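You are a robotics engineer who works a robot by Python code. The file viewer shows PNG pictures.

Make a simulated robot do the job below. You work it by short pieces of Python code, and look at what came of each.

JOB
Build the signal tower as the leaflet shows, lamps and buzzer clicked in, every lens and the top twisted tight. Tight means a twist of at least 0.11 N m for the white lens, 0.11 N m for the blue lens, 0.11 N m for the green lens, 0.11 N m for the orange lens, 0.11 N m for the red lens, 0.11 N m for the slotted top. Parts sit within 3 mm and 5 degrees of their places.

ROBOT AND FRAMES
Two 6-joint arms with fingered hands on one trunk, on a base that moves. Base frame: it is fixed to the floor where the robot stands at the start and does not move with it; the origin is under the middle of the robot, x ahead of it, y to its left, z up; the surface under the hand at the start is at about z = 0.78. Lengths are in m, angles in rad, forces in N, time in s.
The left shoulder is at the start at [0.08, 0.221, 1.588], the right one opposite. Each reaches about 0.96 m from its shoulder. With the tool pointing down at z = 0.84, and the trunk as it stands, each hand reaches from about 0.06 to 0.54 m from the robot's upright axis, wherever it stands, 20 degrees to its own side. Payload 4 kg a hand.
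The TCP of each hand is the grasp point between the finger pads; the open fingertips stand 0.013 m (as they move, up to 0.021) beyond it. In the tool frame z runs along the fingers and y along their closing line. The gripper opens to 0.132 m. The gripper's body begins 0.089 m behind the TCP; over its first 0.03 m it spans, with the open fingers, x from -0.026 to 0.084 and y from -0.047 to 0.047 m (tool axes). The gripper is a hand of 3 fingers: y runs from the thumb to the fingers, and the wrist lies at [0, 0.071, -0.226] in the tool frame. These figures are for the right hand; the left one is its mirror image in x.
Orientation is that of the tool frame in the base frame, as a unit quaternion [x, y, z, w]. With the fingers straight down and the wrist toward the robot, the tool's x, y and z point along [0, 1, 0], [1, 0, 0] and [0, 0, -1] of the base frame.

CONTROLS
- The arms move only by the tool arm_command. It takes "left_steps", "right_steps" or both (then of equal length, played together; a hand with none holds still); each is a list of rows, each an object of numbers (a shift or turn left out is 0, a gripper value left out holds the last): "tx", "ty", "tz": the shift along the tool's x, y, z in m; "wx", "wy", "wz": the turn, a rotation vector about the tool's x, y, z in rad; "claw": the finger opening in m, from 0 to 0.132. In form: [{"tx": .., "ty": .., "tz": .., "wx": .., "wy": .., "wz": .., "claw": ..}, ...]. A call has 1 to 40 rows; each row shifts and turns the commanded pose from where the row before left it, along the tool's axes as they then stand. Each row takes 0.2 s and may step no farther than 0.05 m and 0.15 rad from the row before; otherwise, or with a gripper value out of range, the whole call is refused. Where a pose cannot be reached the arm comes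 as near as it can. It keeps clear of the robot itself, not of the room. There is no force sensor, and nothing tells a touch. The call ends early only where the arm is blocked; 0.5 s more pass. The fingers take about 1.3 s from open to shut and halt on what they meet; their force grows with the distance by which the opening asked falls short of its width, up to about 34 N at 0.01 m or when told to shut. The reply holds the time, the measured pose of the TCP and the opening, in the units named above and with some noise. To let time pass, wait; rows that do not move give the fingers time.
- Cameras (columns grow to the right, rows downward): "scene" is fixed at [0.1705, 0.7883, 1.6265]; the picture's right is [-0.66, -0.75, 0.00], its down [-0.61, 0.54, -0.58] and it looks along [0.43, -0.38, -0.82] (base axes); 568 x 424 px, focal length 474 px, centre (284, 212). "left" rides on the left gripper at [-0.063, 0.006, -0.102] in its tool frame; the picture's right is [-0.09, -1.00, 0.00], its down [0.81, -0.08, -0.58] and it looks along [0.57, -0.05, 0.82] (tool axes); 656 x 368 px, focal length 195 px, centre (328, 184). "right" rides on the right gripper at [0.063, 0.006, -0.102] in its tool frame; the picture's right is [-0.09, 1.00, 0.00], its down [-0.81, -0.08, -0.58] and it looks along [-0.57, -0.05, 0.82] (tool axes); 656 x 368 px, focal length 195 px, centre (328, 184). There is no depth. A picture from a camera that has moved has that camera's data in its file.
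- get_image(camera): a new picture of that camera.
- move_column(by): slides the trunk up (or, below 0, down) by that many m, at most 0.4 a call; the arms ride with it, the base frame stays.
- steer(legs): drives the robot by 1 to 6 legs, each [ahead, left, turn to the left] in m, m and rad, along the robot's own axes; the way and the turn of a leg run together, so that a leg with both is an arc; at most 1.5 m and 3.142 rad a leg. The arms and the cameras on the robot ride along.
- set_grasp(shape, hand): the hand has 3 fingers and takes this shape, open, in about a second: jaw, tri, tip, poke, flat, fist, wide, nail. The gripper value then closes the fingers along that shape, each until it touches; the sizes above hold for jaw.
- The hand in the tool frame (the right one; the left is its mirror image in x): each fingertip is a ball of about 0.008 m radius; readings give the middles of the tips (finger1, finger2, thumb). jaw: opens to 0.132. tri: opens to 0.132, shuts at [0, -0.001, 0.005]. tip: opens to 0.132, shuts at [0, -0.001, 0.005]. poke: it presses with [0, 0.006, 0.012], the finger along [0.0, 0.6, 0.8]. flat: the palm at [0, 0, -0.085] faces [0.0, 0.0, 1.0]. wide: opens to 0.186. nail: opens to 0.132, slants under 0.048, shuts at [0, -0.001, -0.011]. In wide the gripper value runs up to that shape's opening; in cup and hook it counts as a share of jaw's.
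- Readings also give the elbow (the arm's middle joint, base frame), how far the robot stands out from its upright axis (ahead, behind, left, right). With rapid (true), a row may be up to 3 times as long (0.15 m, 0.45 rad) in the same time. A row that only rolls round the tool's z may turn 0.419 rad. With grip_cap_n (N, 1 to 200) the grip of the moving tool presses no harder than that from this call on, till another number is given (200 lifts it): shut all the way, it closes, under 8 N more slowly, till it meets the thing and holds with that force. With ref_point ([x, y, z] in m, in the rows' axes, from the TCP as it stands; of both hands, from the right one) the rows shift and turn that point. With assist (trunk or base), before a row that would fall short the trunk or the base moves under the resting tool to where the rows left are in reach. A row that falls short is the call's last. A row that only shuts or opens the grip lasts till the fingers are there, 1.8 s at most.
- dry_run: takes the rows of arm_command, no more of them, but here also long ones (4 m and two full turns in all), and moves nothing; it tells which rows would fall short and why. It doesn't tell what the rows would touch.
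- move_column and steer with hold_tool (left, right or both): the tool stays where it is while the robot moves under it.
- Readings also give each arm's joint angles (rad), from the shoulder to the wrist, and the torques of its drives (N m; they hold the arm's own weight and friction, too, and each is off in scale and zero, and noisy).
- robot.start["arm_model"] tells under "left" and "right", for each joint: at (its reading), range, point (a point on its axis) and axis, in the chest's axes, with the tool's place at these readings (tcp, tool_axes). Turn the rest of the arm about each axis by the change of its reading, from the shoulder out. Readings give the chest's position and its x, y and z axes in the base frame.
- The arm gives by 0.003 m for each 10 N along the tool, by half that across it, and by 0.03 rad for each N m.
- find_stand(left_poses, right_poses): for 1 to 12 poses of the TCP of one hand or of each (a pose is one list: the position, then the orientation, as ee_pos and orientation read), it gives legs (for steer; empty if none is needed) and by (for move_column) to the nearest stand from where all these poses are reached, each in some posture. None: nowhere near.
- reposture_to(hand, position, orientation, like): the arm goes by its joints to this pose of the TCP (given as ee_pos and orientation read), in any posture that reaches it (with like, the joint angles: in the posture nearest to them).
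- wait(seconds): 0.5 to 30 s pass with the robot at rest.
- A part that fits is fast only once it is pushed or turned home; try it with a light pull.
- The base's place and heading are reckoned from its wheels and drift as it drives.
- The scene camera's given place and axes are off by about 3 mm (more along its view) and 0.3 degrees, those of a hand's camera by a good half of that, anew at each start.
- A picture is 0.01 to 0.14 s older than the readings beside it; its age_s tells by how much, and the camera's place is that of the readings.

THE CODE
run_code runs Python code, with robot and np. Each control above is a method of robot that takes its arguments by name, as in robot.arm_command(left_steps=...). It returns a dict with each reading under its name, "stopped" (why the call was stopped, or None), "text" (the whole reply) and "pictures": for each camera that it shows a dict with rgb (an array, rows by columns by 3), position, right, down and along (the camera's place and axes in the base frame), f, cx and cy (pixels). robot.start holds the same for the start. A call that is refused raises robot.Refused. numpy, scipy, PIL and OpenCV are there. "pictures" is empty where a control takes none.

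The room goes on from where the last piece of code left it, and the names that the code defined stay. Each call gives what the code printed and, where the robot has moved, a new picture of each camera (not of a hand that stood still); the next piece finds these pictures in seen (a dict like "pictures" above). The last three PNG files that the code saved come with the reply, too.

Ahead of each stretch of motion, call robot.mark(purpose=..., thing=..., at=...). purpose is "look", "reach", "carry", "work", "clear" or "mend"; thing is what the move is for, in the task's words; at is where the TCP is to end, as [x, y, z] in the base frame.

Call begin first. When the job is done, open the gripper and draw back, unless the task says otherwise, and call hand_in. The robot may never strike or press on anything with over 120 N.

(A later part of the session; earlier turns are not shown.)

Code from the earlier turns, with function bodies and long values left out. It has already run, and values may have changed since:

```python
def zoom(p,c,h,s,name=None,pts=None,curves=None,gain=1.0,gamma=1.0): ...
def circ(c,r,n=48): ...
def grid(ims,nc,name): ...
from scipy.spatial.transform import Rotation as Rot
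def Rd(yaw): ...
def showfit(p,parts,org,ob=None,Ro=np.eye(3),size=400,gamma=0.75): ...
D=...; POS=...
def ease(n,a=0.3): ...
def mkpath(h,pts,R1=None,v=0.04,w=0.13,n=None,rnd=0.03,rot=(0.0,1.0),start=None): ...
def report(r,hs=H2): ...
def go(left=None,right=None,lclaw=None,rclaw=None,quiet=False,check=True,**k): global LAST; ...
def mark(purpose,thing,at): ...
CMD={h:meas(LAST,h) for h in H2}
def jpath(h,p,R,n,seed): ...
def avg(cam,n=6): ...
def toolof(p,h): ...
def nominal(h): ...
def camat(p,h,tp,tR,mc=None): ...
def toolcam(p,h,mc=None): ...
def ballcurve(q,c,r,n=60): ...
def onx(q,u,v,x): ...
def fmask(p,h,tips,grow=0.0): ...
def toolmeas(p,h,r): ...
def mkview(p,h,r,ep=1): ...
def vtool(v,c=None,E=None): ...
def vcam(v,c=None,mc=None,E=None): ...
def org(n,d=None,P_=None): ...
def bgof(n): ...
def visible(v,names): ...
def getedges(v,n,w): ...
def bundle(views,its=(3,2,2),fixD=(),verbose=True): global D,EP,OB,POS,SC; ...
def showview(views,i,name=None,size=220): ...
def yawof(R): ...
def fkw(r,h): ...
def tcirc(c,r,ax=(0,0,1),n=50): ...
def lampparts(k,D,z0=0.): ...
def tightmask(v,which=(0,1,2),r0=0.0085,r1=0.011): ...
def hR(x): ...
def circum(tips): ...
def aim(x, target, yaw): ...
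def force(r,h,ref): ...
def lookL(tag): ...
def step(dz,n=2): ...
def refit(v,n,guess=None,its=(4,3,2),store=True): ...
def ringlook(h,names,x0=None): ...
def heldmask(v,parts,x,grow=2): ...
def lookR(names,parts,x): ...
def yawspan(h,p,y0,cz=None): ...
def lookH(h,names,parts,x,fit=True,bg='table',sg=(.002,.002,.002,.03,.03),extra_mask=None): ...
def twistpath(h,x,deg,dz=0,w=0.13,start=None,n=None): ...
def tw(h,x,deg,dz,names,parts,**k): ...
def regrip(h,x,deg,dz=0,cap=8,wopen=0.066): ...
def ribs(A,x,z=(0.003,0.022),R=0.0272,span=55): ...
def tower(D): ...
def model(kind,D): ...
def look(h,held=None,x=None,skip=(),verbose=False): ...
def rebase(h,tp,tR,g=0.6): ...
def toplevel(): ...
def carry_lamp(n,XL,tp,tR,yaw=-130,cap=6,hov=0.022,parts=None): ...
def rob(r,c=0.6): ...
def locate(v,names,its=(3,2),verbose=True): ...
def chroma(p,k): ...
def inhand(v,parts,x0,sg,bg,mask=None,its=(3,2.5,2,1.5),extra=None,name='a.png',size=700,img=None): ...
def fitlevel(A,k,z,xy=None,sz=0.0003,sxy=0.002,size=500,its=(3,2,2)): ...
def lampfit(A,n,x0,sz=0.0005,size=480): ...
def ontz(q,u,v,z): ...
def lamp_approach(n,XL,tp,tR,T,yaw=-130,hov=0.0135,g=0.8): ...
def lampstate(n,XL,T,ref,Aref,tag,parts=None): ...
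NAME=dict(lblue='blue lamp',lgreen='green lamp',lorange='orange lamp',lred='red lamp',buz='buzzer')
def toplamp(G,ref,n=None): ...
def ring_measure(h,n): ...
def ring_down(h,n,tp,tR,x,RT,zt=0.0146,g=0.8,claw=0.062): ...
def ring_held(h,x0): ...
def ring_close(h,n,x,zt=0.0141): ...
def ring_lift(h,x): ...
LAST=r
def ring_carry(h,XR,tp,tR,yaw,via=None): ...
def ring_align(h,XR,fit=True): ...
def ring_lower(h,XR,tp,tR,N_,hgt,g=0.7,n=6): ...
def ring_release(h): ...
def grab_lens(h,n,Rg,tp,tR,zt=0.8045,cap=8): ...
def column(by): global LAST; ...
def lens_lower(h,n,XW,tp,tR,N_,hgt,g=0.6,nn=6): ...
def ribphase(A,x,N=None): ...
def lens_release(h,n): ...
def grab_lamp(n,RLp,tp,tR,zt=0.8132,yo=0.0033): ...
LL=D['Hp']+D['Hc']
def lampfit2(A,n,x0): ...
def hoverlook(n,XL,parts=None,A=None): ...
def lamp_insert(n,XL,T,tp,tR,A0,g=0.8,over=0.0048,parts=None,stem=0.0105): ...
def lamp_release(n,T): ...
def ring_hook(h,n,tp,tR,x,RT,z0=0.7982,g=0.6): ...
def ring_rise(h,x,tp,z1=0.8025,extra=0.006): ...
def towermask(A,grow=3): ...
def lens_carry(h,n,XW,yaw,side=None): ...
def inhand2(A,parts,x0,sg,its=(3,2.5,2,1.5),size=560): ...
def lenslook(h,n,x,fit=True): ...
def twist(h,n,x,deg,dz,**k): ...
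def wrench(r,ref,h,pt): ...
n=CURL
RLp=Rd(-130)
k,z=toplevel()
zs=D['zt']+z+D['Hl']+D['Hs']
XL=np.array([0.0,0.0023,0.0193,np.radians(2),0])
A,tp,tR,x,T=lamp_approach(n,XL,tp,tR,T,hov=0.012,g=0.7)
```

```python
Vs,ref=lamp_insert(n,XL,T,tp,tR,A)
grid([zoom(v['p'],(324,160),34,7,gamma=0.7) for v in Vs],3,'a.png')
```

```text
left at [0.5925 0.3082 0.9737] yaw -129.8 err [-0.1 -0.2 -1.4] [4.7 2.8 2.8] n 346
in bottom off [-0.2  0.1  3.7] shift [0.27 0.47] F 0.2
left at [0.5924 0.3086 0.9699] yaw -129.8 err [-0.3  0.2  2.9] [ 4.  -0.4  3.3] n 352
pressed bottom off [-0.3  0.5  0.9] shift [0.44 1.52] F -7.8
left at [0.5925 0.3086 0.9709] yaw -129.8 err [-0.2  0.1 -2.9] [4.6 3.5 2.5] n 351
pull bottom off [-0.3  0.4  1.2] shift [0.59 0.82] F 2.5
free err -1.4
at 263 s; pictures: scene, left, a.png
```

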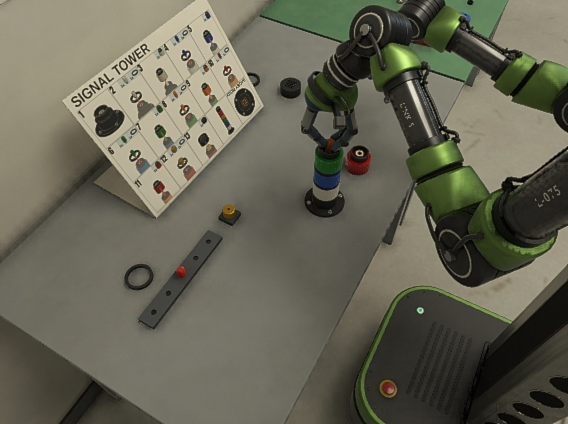

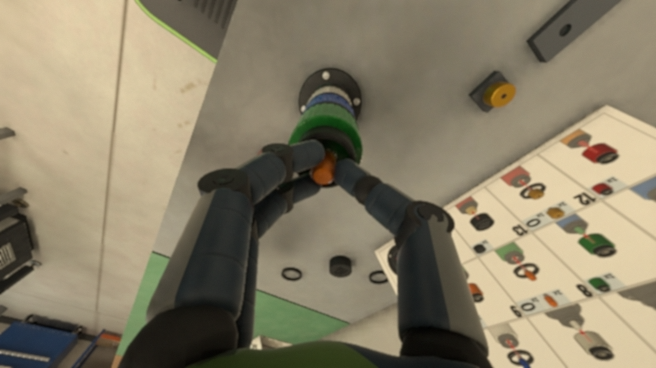

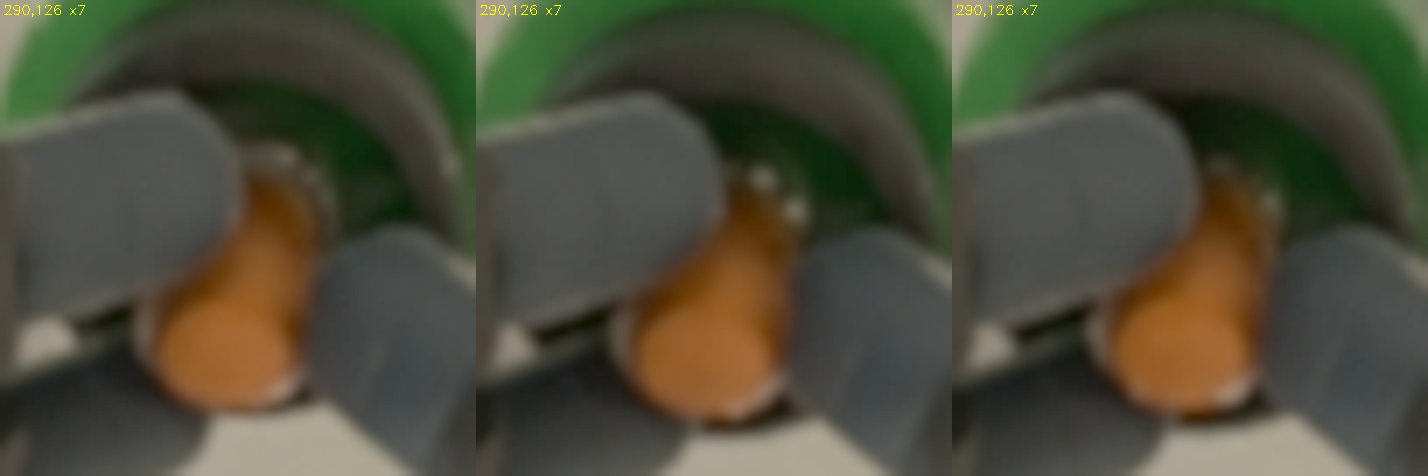

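```python
lamp_release(n,T)
A,tp,tR=look('left');q=vcam(A)
a0=zoom(q,(326,158),36,7,curves=[circ(T+[0,0,LL],.0055),circ(T,.008)],gamma=0.7)
print(yawspan('left',np.r_[POS['r1'],0.7975],-130))
yaw=-126
RT=Rd(yaw)@Rot.from_rotvec([np.radians(-0.7),0,0]).as_matrix()
hov=np.r_[POS['r1'],0.815];p=CMD['left'][0]
mark('reach','ring',hov)
pa=mkpath('left',[p+[0,0,0.06],np.r_[(p*0.35+hov*0.65)[:2],0.96],hov+[0,0,0.05],hov],RT,v=0.042,rnd=0.04)
print(len(pa),[np.round(q_[0],3).tolist() for q_ in pa[:7]])
k=len(pa)//3
go(left=pa,lclaw=[None]*k+[0.066]*(len(pa)-k),quiet=True)
A,tp,tR,x=ring_measure('left','r1')
grid([a0],1,'b.png')
```

```text
left at [0.5928 0.3074 0.9705] yaw -129.8 err [ 0.1 -1.1 -1.2] [3.9 1.3 2.7] n 407
[-142, -104]
18 [[0.593, 0.308, 0.979], [0.593, 0.308, 0.992], [0.593, 0.31, 1.013], [0.6, 0.336, 1.024], [0.609, 0.372, 1.015], [0.619, 0.41, 1.004], [0.63, 0.448, 0.994]]
left at [0.7012 0.7177 0.8133] yaw -126.1 err [ 0.4  0.4 -1.7] [-1.6  2.9 -1.8] n 197
inhand mm [-0.1  0.1 33.2] tilt deg [0.9 0.1] sd [0.2 0.1 0.4] [0.1 0.1] n 128 med 0.18
tips [[-0.012, 0.0404, 0.0055], [0.0124, 0.0406, 0.005], [0.0004, -0.0416, 0.0027]] w 0.065
at 269 s; pictures: scene, left, a.png, b.png
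```

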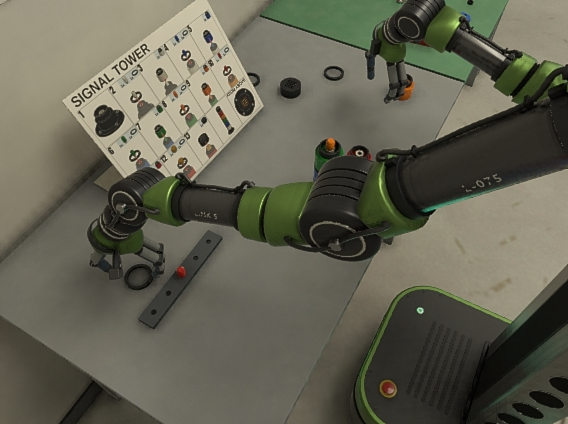

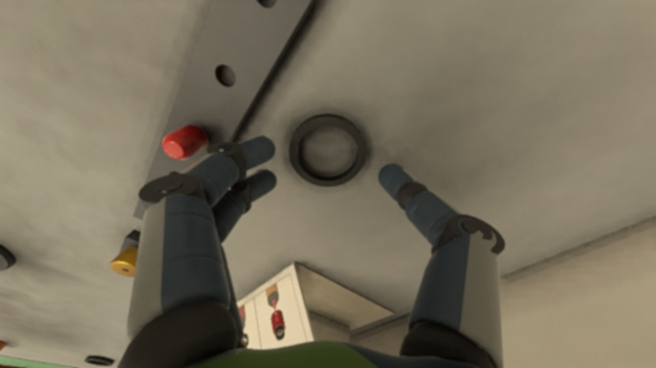

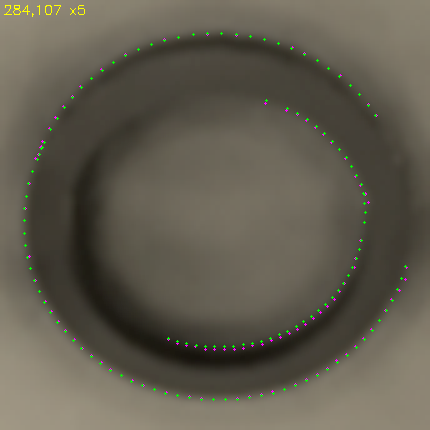

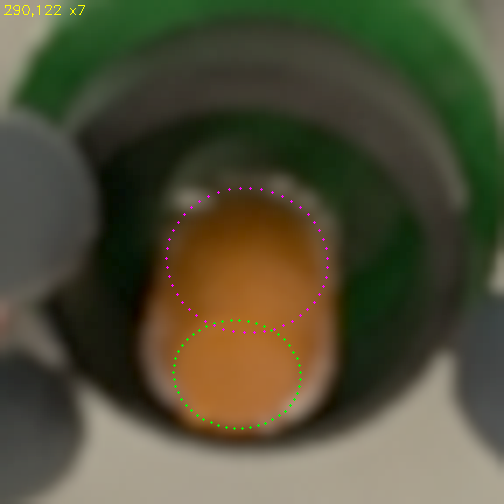

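```python
mark('reach','ring',np.r_[POS['r1'],0.7982])
A,tp,tR,x,a=ring_hook('left','r1',tp,tR,x,RT)
grid([a,zoom(A['p'],(328,160),75,3.3,gamma=0.7)],2,'a.png')
```

```text
left at [0.7002 0.7178 0.7981] yaw -126.1 err [-0.5  0.6 -0.1] [ 1.1  0.7 -2.2] n 65
inhand mm [ 0.7  1.2 18.3] tilt deg [1.9 0.6] sd [0.4 0.1 0.8] [1.  1.1] n 103 med 0.2
tips [[-0.012, 0.0308, 0.0051], [0.0123, 0.0313, 0.0047], [0.0002, -0.0301, 0.0028]] w 0.0453 (array([0.00075426, 0.00168304]), np.float64(0.031787869444419734)) ring z above table 0.2
Traceback (most recent call last):
  File "code113", line 3, in <module>
    grid([a,zoom(A['p'],(328,160),75,3.3,gamma=0.7)],2,'a.png')
            ~~~~^^^^^^^^^^^^^^^^^^^^^^^^^^^^^^^^^^^
  File "code3", line 4, in zoom
    im=Image.fromarray(p['rgb']).crop((u0,v0,u0+2*h,v0+2*h)).resize((2*h*s,2*h*s),Image.BICUBIC)
TypeError: 'float' object cannot be interpreted as an integer
at 271 s; pictures: scene, left
```

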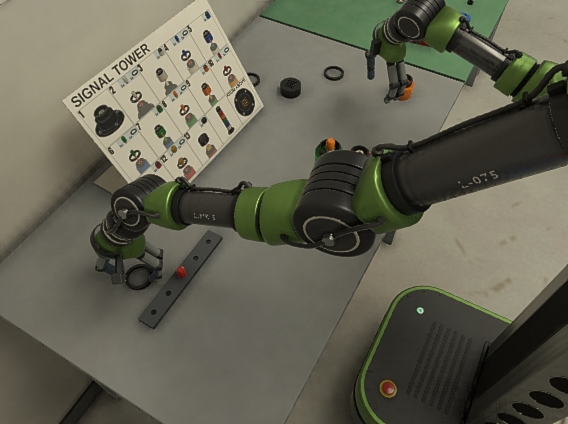

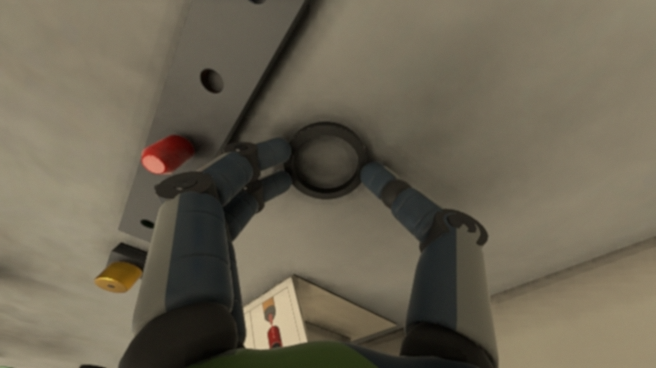

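```python
mark('carry','ring',np.r_[POS['base'],0.97])
A,tp,tR,x,a=ring_rise('left',x,tp)
grid([a,zoom(A['p'],(328,160),75,3,gamma=0.7)],2,'a.png')
```

```text
left at [0.7015 0.7173 0.808 ] yaw -126.1 err [ 0.8  0.1 -1.1] [ 0.3  1.2 -1.3] n 72
inhand mm [ 0.6  0.1 20.8] tilt deg [0.6 1.9] sd [0.5 0.1 1. ] [1.  1.5] n 100 med 0.34
tips [[-0.0123, 0.0285, 0.0053], [0.0112, 0.0266, 0.0045], [0.0004, -0.0261, 0.0025]] w 0.0386 (array([-0.00261776,  0.00197508]), np.float64(0.028236803629296873)) ring z above table 7.5
at 274 s; pictures: scene, left, a.png
```

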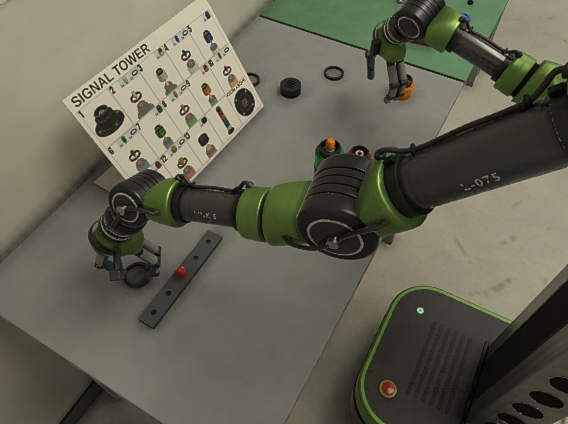

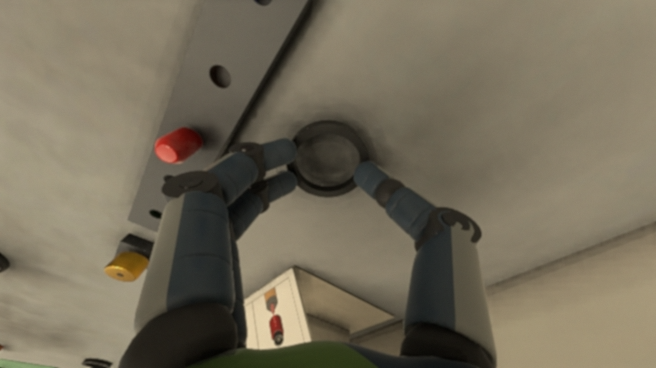

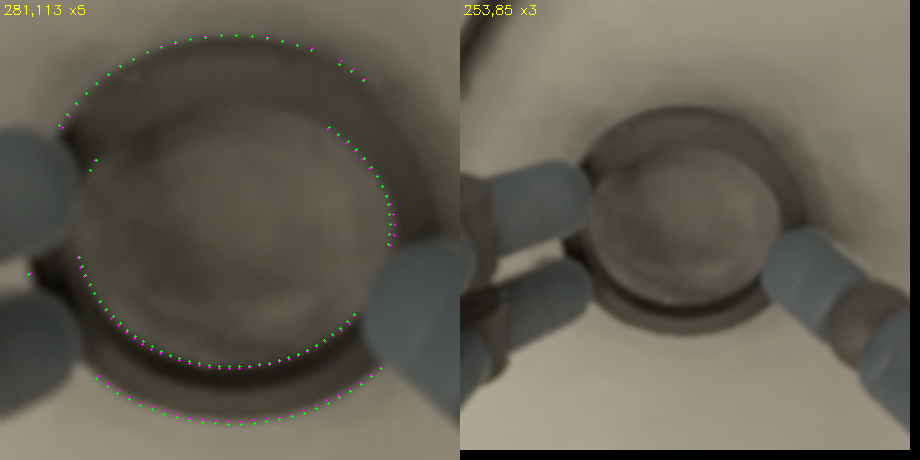

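```python
XR=np.array([0.0005,0.0,0.021,np.radians(0.6),np.radians(1.0)])
via=lambda p,p1:[np.r_[p[:2],p[2]+0.09],np.r_[(p*0.5+p1*0.5)[:2],p1[2]+0.015]]
A,tp,tR,N_=ring_carry('left',XR,tp,tR,-130,via=via)
print(LAST['left_fingertips'])
```

```text
left at [0.591  0.3055 0.9981] yaw -130.0 err [ 0.3 -0.9 -1.6] [-0.9 -3.6  0.1] n 344
level green off [-0.1 -0.2] z 905.3 n 76 med 0.17
ring off neck top [ 0.5 -0.7 23.1] [-0.004  0.001  1.   ] w 0.0386
[[-0.0123, 0.0285, 0.0053], [0.0112, 0.0266, 0.0045], [0.0004, -0.0261, 0.0025]]
at 280 s; pictures: scene, left, a.png
```

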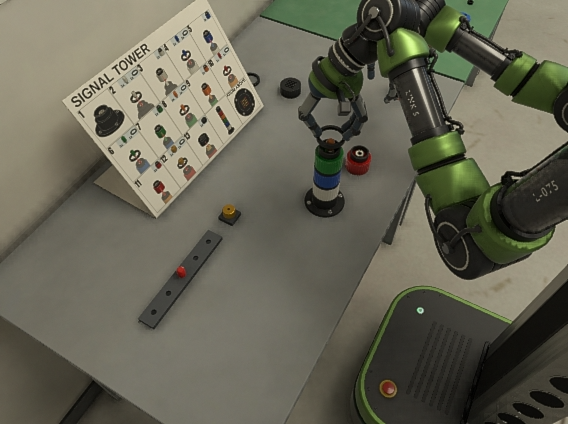

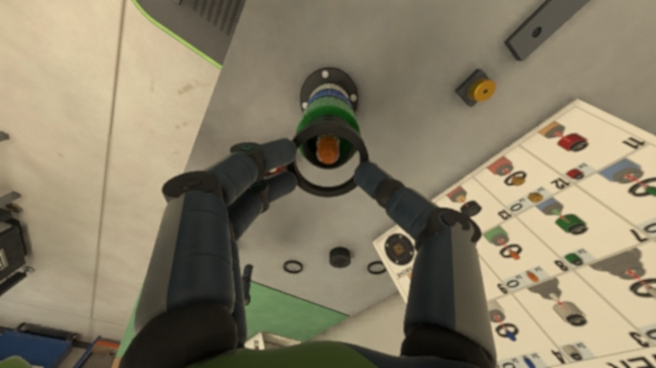

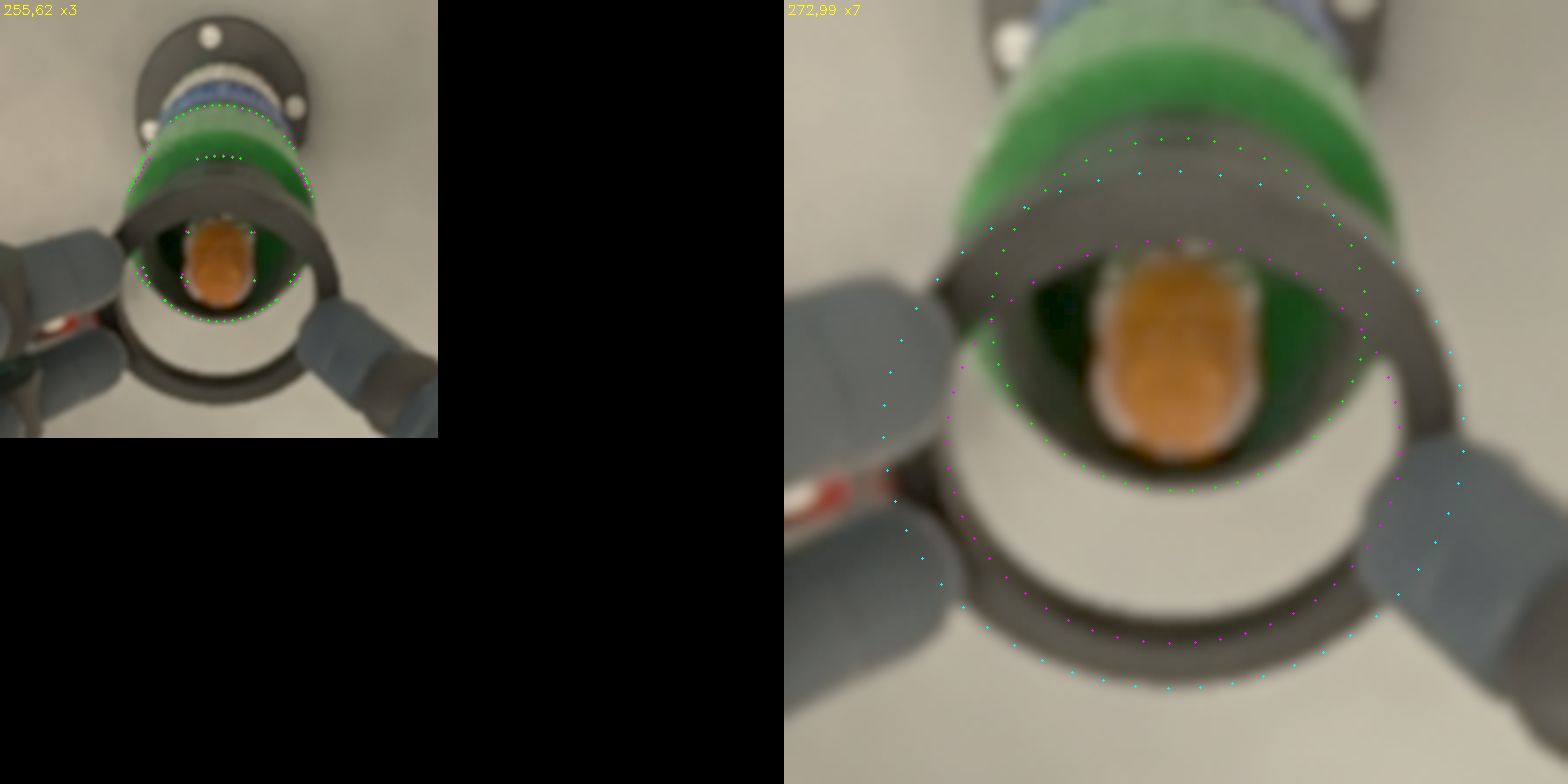

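```python
A,tp,tR,N_=ring_lower('left',XR,tp,tR,N_,0.003,g=0.5)
```

```text
left at [0.5904 0.3059 0.9785] yaw -130.1 err [-0.1 -0.9 -1. ] [-1.7 -4.1 -1.3] n 339
level green off [-0.1  0. ] z 905.3 n 31 med 0.11
ring off neck top [-0.2 -0.6  3.5] [-0.004  0.002  1.   ] w 0.0386
at 281 s; pictures: scene, left, a.png
```

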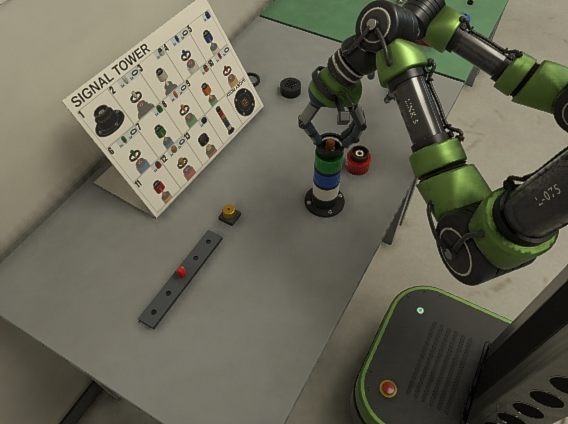

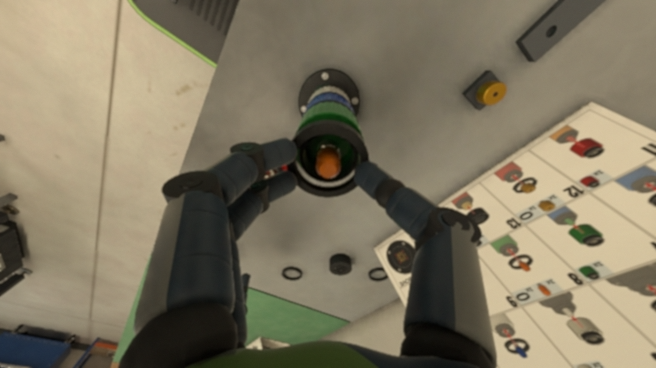

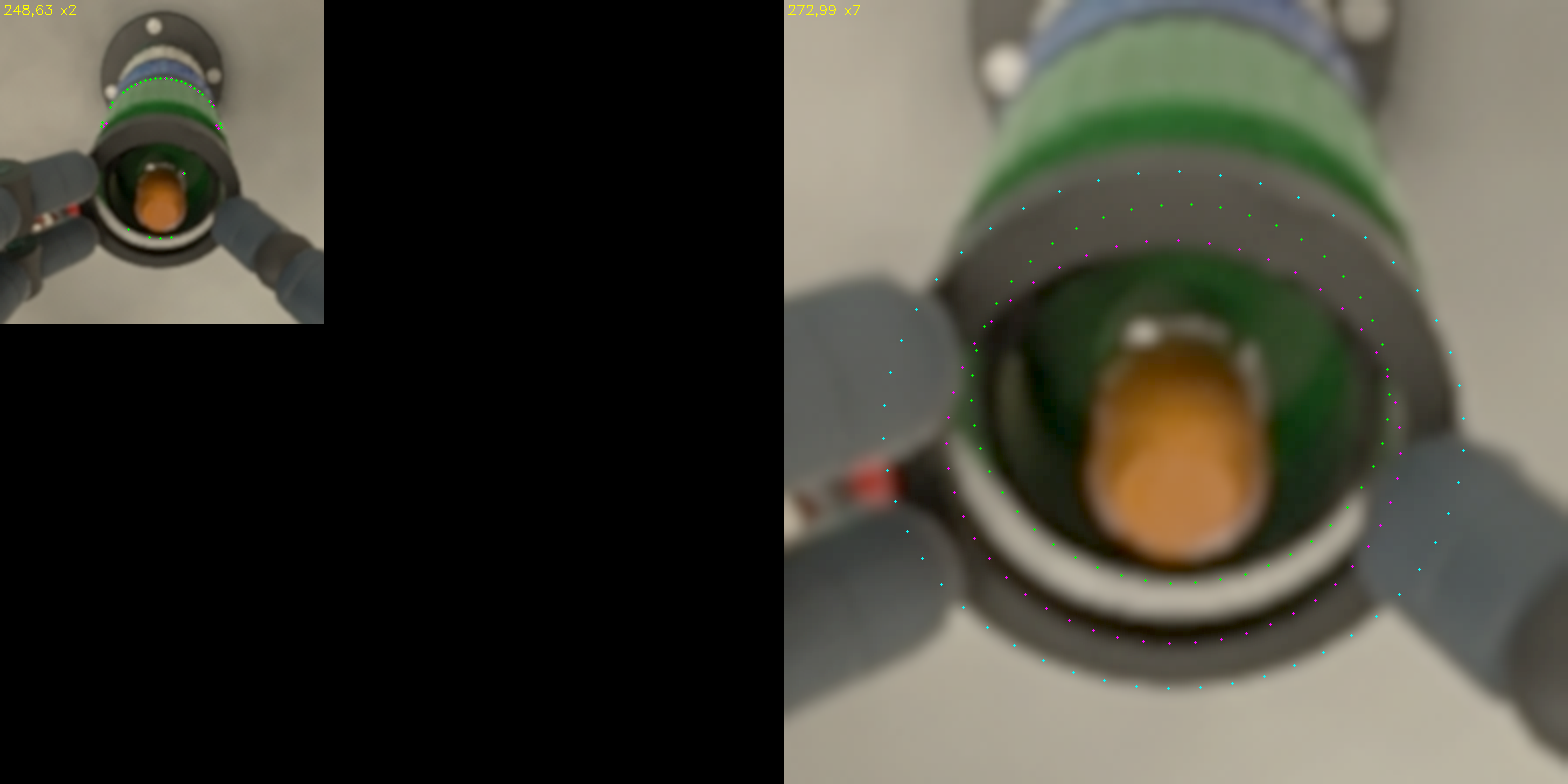

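```python
A,tp,tR,N_=ring_lower('left',XR,tp,tR,N_,-0.0095)
print(LAST['left_fingertips'])
```

```text
left at [0.59   0.3061 0.9654] yaw -130.0 err [-0.6 -1.2 -1.1] [-1.6 -4.3 -0.5] n 335
level green off [-0. -0.] z 905.3 n 25 med 0.1
ring off neck top [-0.6 -0.4 -9.6] [-0.004  0.002  1.   ] w 0.0386
[[-0.0124, 0.0273, 0.0052], [0.0112, 0.0266, 0.0045], [0.0004, -0.0261, 0.0025]]
at 283 s; pictures: scene, left, a.png
```

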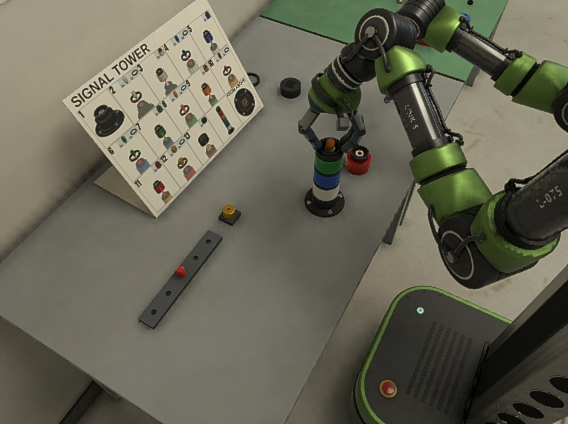

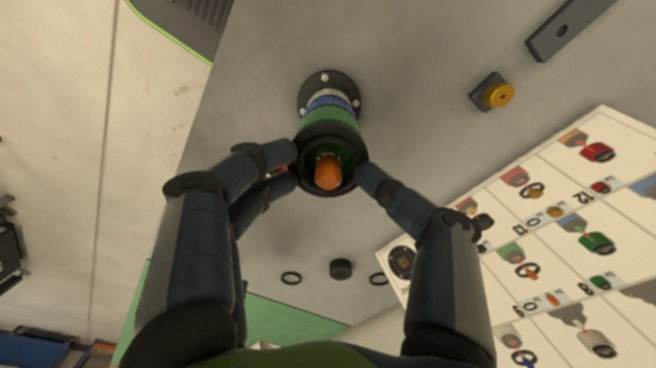

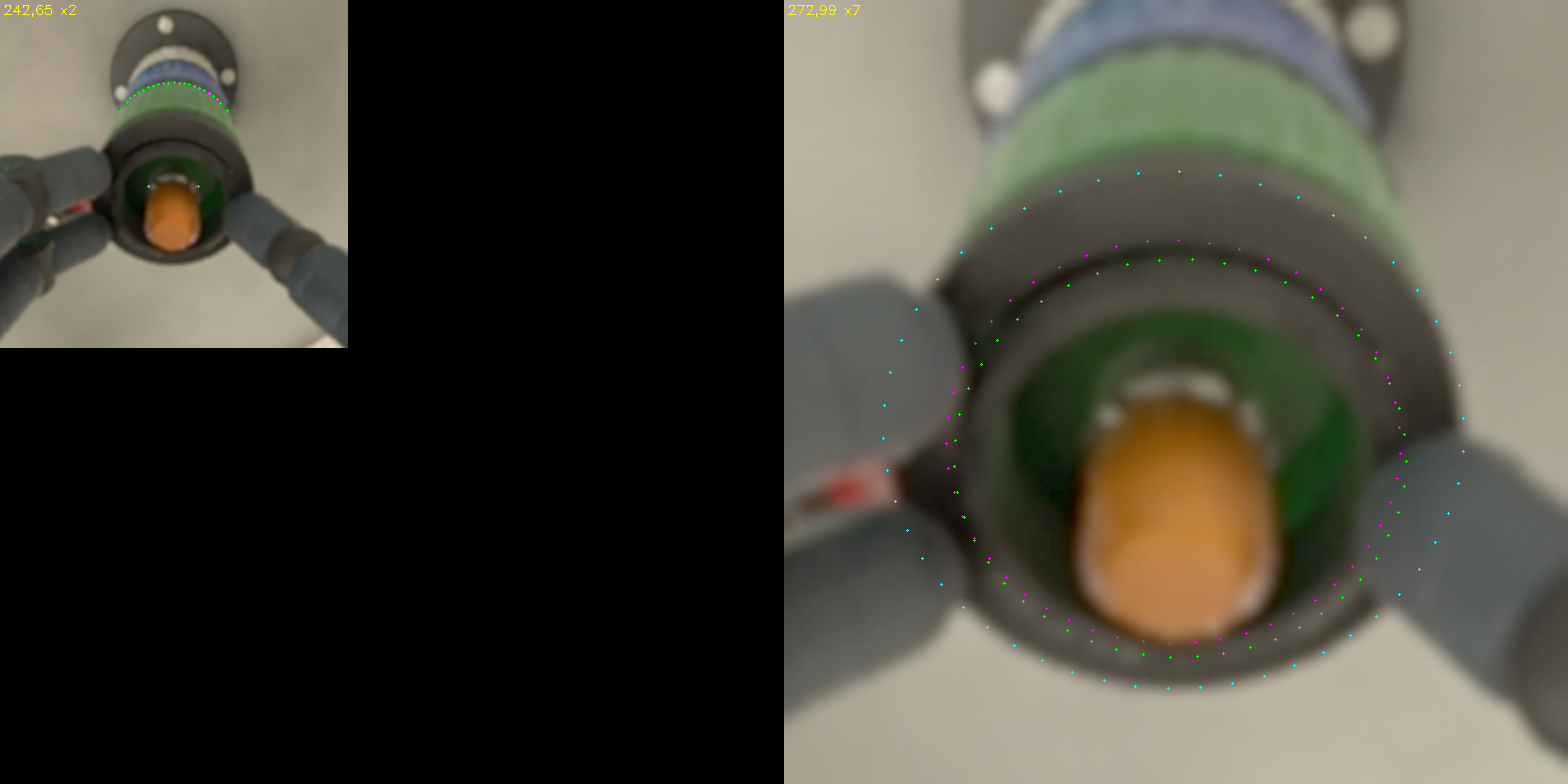

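```python
mark('clear','ring',CMD['left'][0]+[0,0,0.06])
A,tp,tR,a=ring_release('left');grid([a],1,'a.png')
print('orange grasp',yawspan('right',np.r_[POS['orange'],0.806],165),yawspan('right',np.r_[POS['orange'],0.858],165))
print('red grasp',yawspan('right',np.r_[POS['red'],0.806],190),yawspan('right',np.r_[POS['red'],0.858],190))
for z in (0.976,1.02,1.06,1.10): print(z,[yawspan('right',np.r_[POS['base'],z],180,cz) for cz in (1.587,1.5,1.447)],[yawspan('left',np.r_[POS['base'],z],-140,cz) for cz in (1.587,1.447)])
```

```text
left at [0.5903 0.3067 0.9645] yaw -130.0 err [-0.3 -0.5 -2.1] [-2.2 -4.  -0.3] n 485
orange grasp None None
red grasp [96, 206] [110, 206]
0.976 [[114, 222], [134, 220], [146, 220]] [[-182, -74], [-180, -106]]
1.02 [[126, 222], [144, 220], [154, 218]] [[-182, -86], [-180, -116]]
1.06 [[134, 220], [152, 218], [164, 218]] [[-182, -94], [-178, -124]]
1.1 [[142, 220], [160, 218], [174, 216]] [[-180, -102], [-176, -136]]
at 284 s; pictures: scene, left, a.png
```

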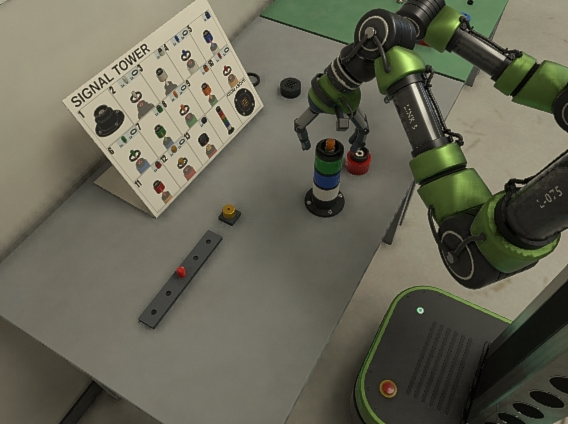

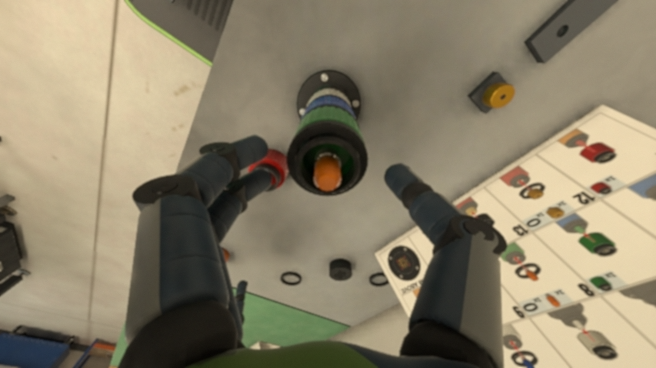

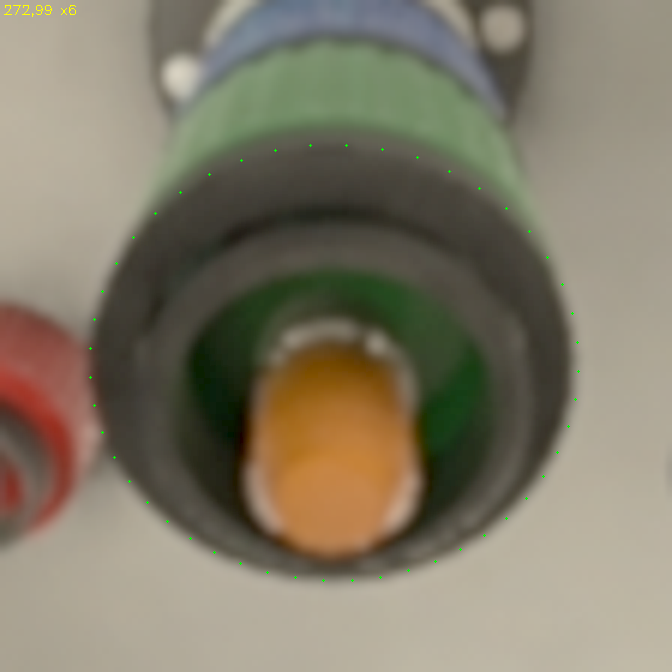

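```python
print('orange grasp',yawspan('right',np.r_[POS['orange'],0.806],130),yawspan('right',np.r_[POS['orange'],0.858],130))
print('r5',[yawspan('right',np.r_[POS['r5'],0.7975],140,cz) for cz in (1.46,1.447,1.42)])
print('top',[yawspan('right',np.r_[POS['top'],0.7975],160,cz) for cz in (1.447,1.42,1.38)])
print('r6',[yawspan('right',np.r_[POS['r6'],0.7975],165,cz) for cz in (1.3,1.25,1.2,1.15)])
print('buz',[yawspan('left',np.r_[POS['buz'],0.81],-140,cz) for cz in (1.5,1.447,1.4)])
```

```text
orange grasp [48, 162] [62, 162]
r5 [[98, 174], [90, 174], [74, 172]]
top [[138, 186], [122, 186], [102, 186]]
r6 [None, [157, 187], [143, 187], [133, 185]]
buz [[-162, -78], [-162, -40], [-160, -20]]
at 284 s; pictures: none, as the robot has not moved
```

```python
n='orange';Rg=Rd(158)
hovL=np.r_[POS['lred'],0.845]-RLp@[0,0.0033,0];p=CMD['left'][0]
hovR=np.r_[POS[n],0.858]
mark('reach','orange lens',hovR)
pl=mkpath('left',[p+[0,0,0.065],np.r_[(p*0.35+hovL*0.65)[:2],0.96],hovL+[0,0,0.04],hovL],RLp,v=0.042,rnd=0.04)
N=len(pl)
pr=mkpath('right',[hovR+[0,0.02,0.02],hovR],Rg,n=N)
k=N//3
go(left=pl,right=pr,lclaw=[None]*k+[0.034]*(N-k),rclaw=[0.08]*N,quiet=True)
A,tp,tR=look('right')
x=refit(A,n,store=True)
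grid([showfit(vcam(A),model(n,D),org(n),None,size=480)],1,'a.png')
```

```text
right at [ 0.7107 -0.0962  0.8588] yaw 157.7 err [-1.4  0.9  0.8] [-0.4 -0.2 -5.5] n 480
orange [ 0.7121 -0.0971] moved mm [ 0. -0.] 291 0.19
at 288 s; pictures: scene, right, left, a.png
```

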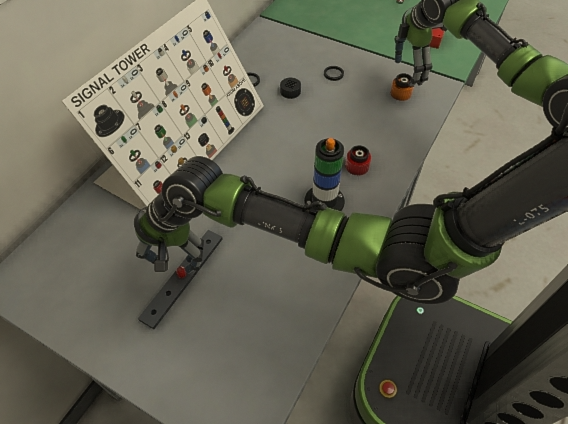

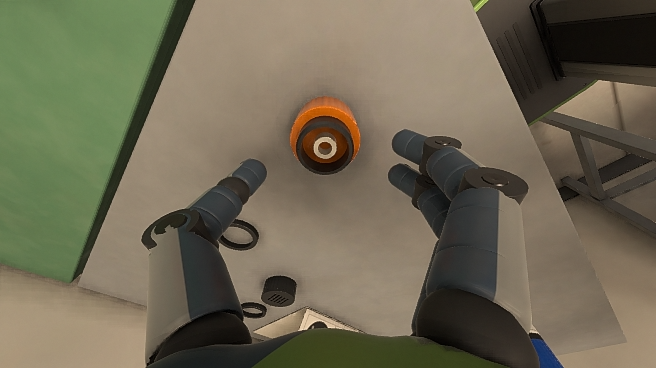

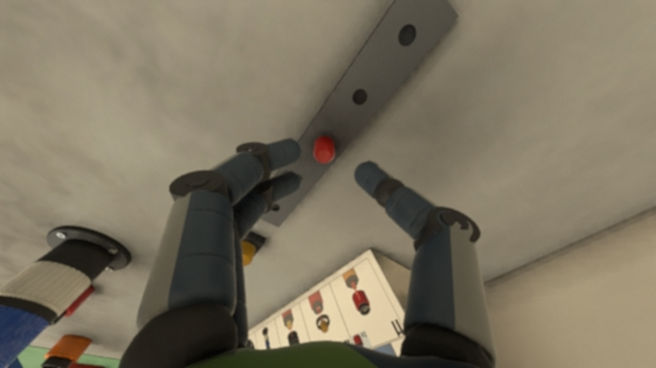

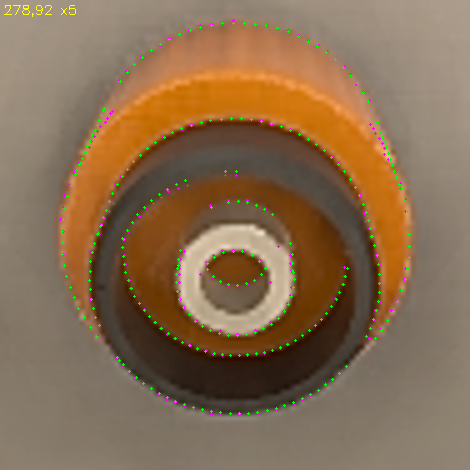

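```python
mark('reach','orange lens',np.r_[POS[n],0.806])
A,tp,tR,XW=grab_lens('right',n,Rg,tp,tR,zt=0.806)
```

```text
right at [ 0.712  -0.0972  0.8057] yaw 158.2 err [-0.4  0.  -0.3] [0.7 1.2 3.1] n 37
[[0.0121, 0.0332, 0.004], [-0.0117, 0.0334, 0.005], [0.0001, -0.0319, 0.004]] 0.049
inhand mm [ 0.1  1.5 25.2] tilt deg [ 0.7 -0.2] sd [0.2 0.2 0.2] [0.3 0.3] n 214 med 0.21
at 290 s; pictures: scene, right, a.png
```

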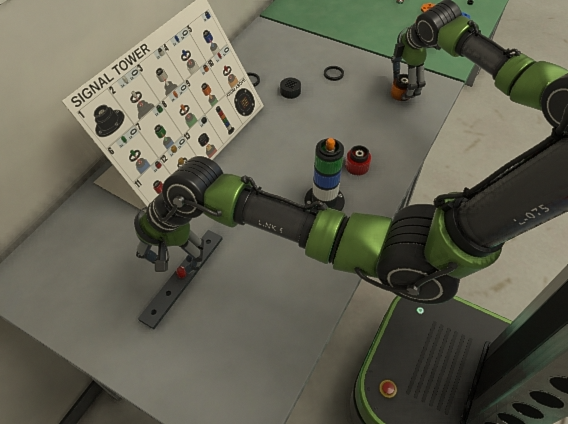

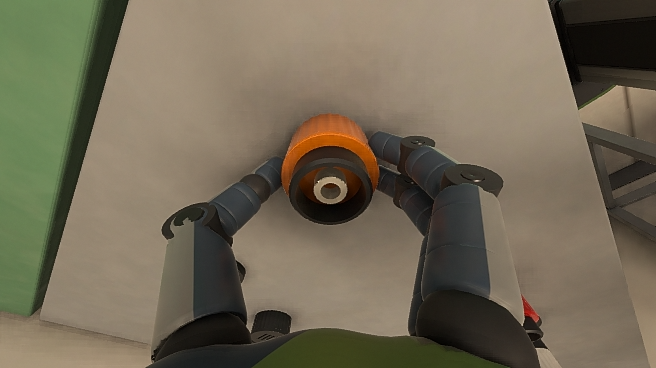

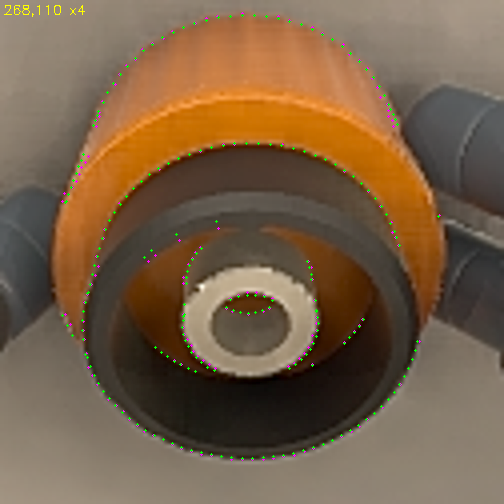

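```python
mark('carry','orange lens',np.r_[POS['base'],0.975])
rebase('right',tp,tR,0.5)
column(0.14)
A,tp,tR,x2,N_=lens_carry('right',n,XW,219)
```

```text
column [0.1654, 0.1585, 1.5851] [-0.839, 0.001] None
left pos [0.6422 0.6539 0.9818] err mm [-2.   0.1 -3.2] rot mrad [ 3.8 -1.4 -4.2] w 0.0342 tq [-0.44, 13.52, 0.23, 7.59, -0.17, 0.34, -0.09]
right pos [ 0.7121 -0.0975  0.9444] err mm [-0.1 -0.3 -1.4] rot mrad [1.3 0.5 2.6] w 0.0486 tq [0.59, 9.61, -0.22, 10.18, -0.26, 0.63, 0.11]
right at [0.5922 0.3082 1.0043] yaw -140.9 err [ 0.3  0.7 -0. ] [ 0.8 -3.2  2. ] n 260
inhand mm [ 0.3  0.8 25.1] tilt deg [-0.2 -0.2] n 183 med 0.21
lens off neck top [ 1.   1.  25.3] [0.009 0.011 1.   ] z 979.3 tq [1.25, 11.75, -0.44, 9.81, -0.11, 0.78, 0.13]
at 297 s; pictures: scene, right, left, a.png
```

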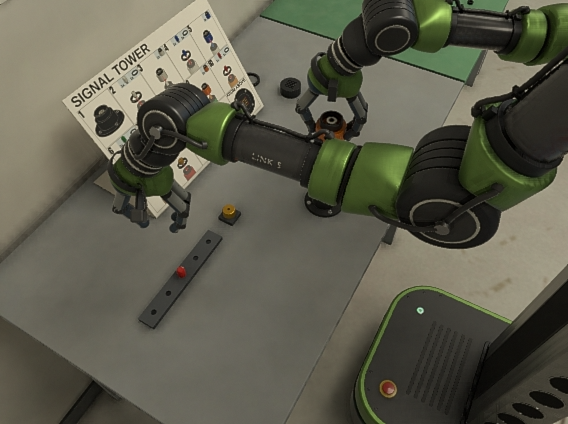

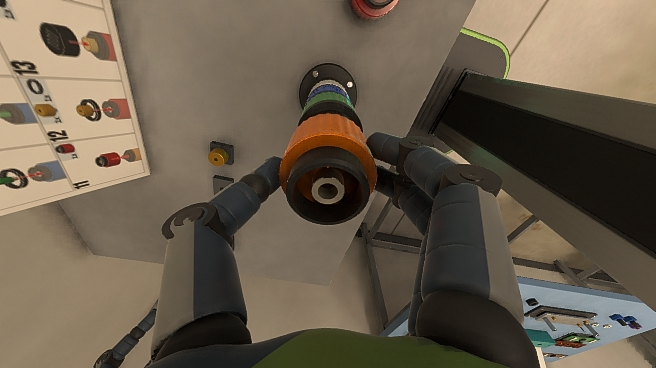

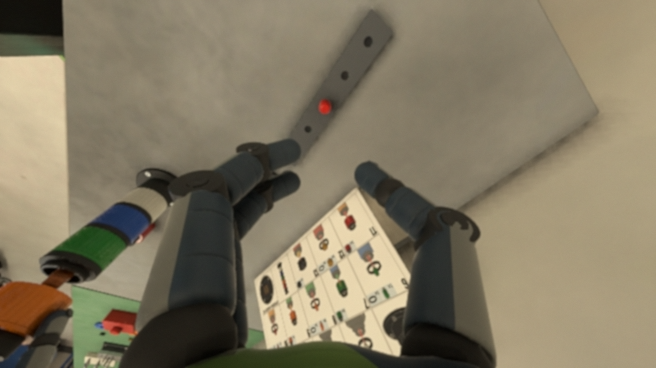

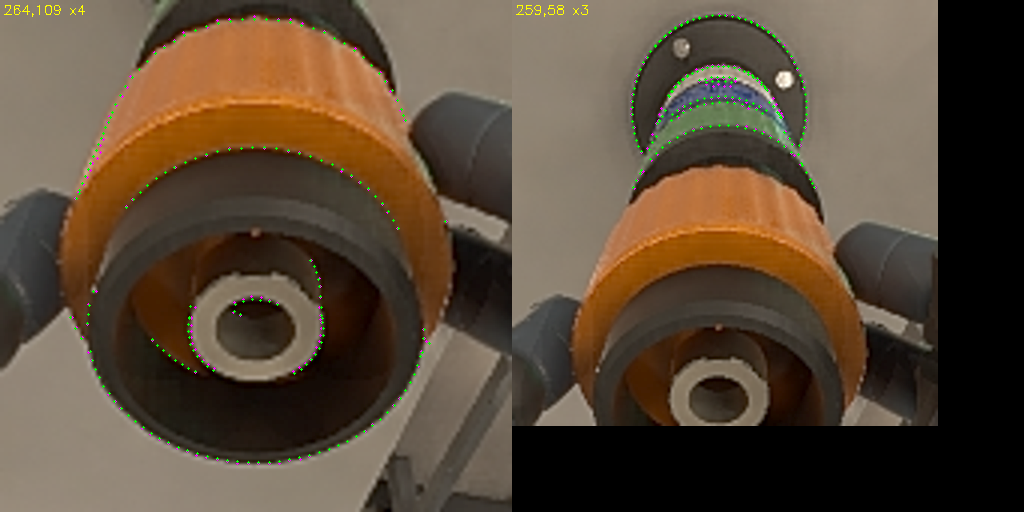

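```python
XW=x2.copy()
rebase('right',tp,tR,0.5)
p1,R1=aim(XW,N_+[0,0,0.003],219)
go(right=mkpath('right',[p1+[0,0,0.012],p1],R1,n=6,rnd=0.003,rot=(0,0.6)),quiet=True)
A,tp,tR,x2,N_=lenslook('right',n,XW);ref0=LAST
```

```text
right at [0.5906 0.307  0.9824] yaw -140.9 err [-0.5  0.   0.4] [-1.7  0.2  0.9] n 258
inhand mm [ 0.4  0.8 25.1] tilt deg [-0.2 -0.1] n 182 med 0.22
lens off neck top [-0.4 -0.1  3.4] [-0.001  0.003  1.   ] z 957.4 tq [0.15, 10.48, -0.52, 9.35, -0.36, 0.92, 0.19]
at 298 s; pictures: scene, right, a.png
```

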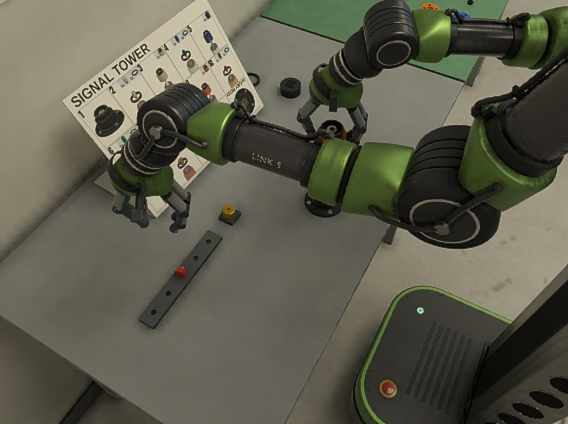

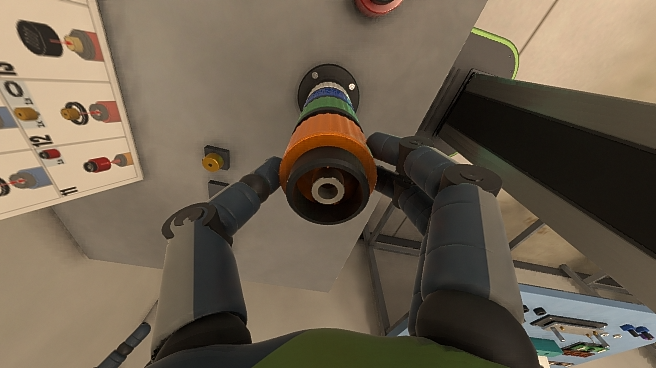

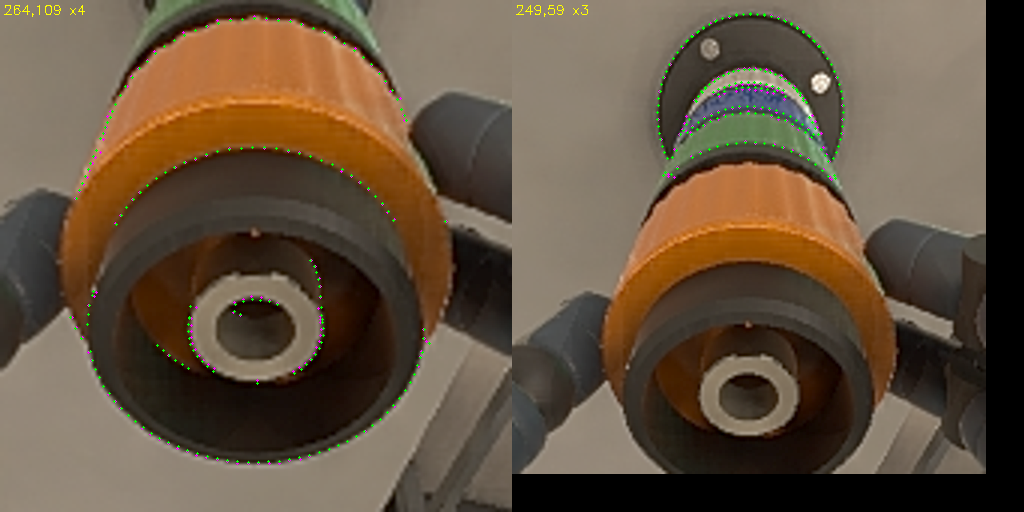

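```python
A,tp,tR,x2=lens_lower('right',n,XW,tp,tR,N_,-0.0055,g=0.7)
print(force(LAST,'right',ref0),wrench(LAST,ref0,'right',np.array([0,0,.005])))
```

```text
right at [0.5916 0.3068 0.9769] yaw -140.9 err [ 0.2 -0.2  3.7] [ 1.7 -0.1  1.3] n 241
inhand mm [ 0.3  1.2 24.3] tilt deg [-0.4 -0.3] n 177 med 0.2
lens off neck top [ 0.3 -0.3 -1.4] [ 0.004 -0.002  1.   ] z 952.6 tq [0.72, 9.13, -0.33, 7.04, 0.12, 0.71, 0.16]
   by XW [ 0.5 -0.1 -2.1]
(array([ 0.57, -1.35, -2.31,  0.48, -0.21, -0.03]), np.float64(-4.9)) (array([ 0.32,  0.96, -5.61,  0.04,  0.04,  0.15]), array([0.72, 0.53, 1.24, 0.08, 0.08, 0.09]))
at 300 s; pictures: scene, right, a.png
```

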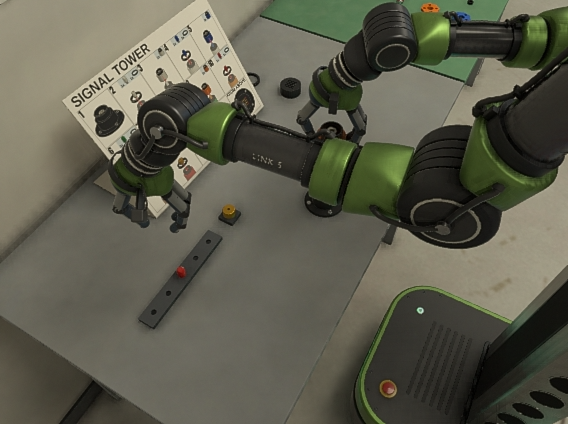

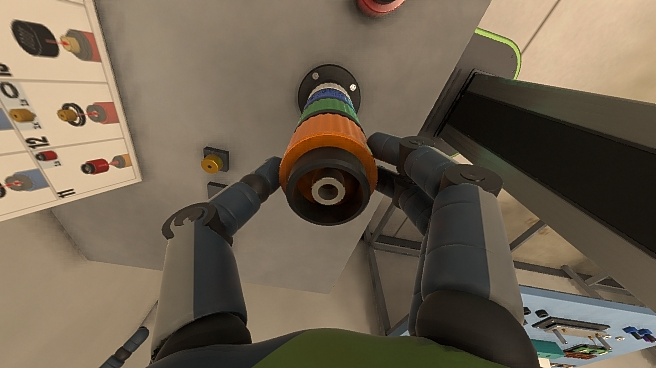

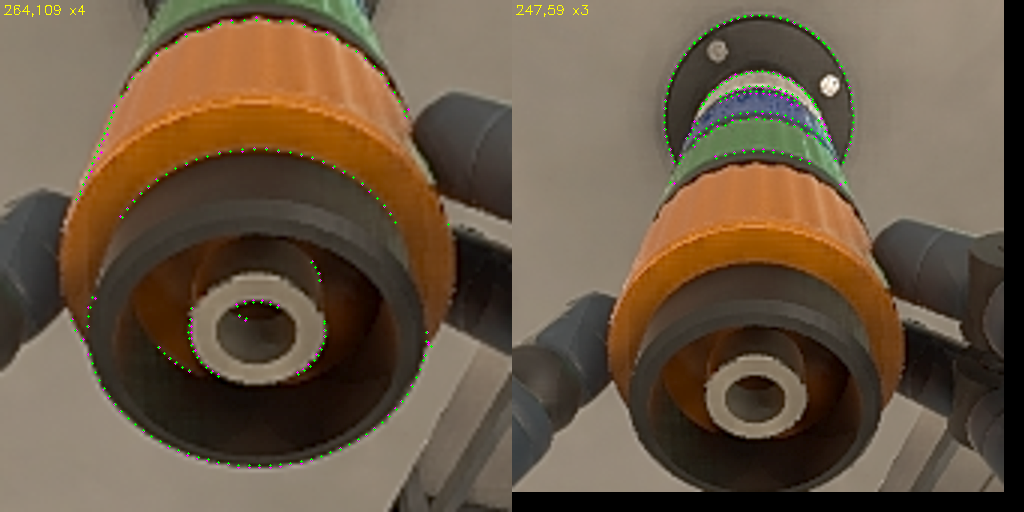

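```python
XT=np.r_[0.0003,0.0010,0.0245,0,0]
p,R=CMD['right'];print('cmd centre off axis',((p+R@XT[:3])[:2]-POS['base'])*1e3,R[:,2])
mark('work','orange lens',np.r_[POS['base'],0.974])
A,tp,tR,x2=twist('right',n,XT,-100,-0.0015);ref1=LAST
```

```text
cmd centre off axis [ 0.20419931 -0.06483055] [ 0.00477925  0.00047964 -0.99998846]
right at [0.5914 0.3052 0.9745] yaw 119.2 err [-0.2 -0.3  2.8] [ 0.2 -2.8  3.4] n 429
inhand mm [ 0.3  1.3 23.7] tilt deg [-0.4 -0.2] n 212 med 0.2
lens off neck top [-0.1 -0.1 -3.2] [-0.002 -0.003  1.   ] z 950.8 tq [0.68, 12.5, -0.1, 6.62, 0.2, 0.15, 0.16]
at 303 s; pictures: scene, right, a.png
```

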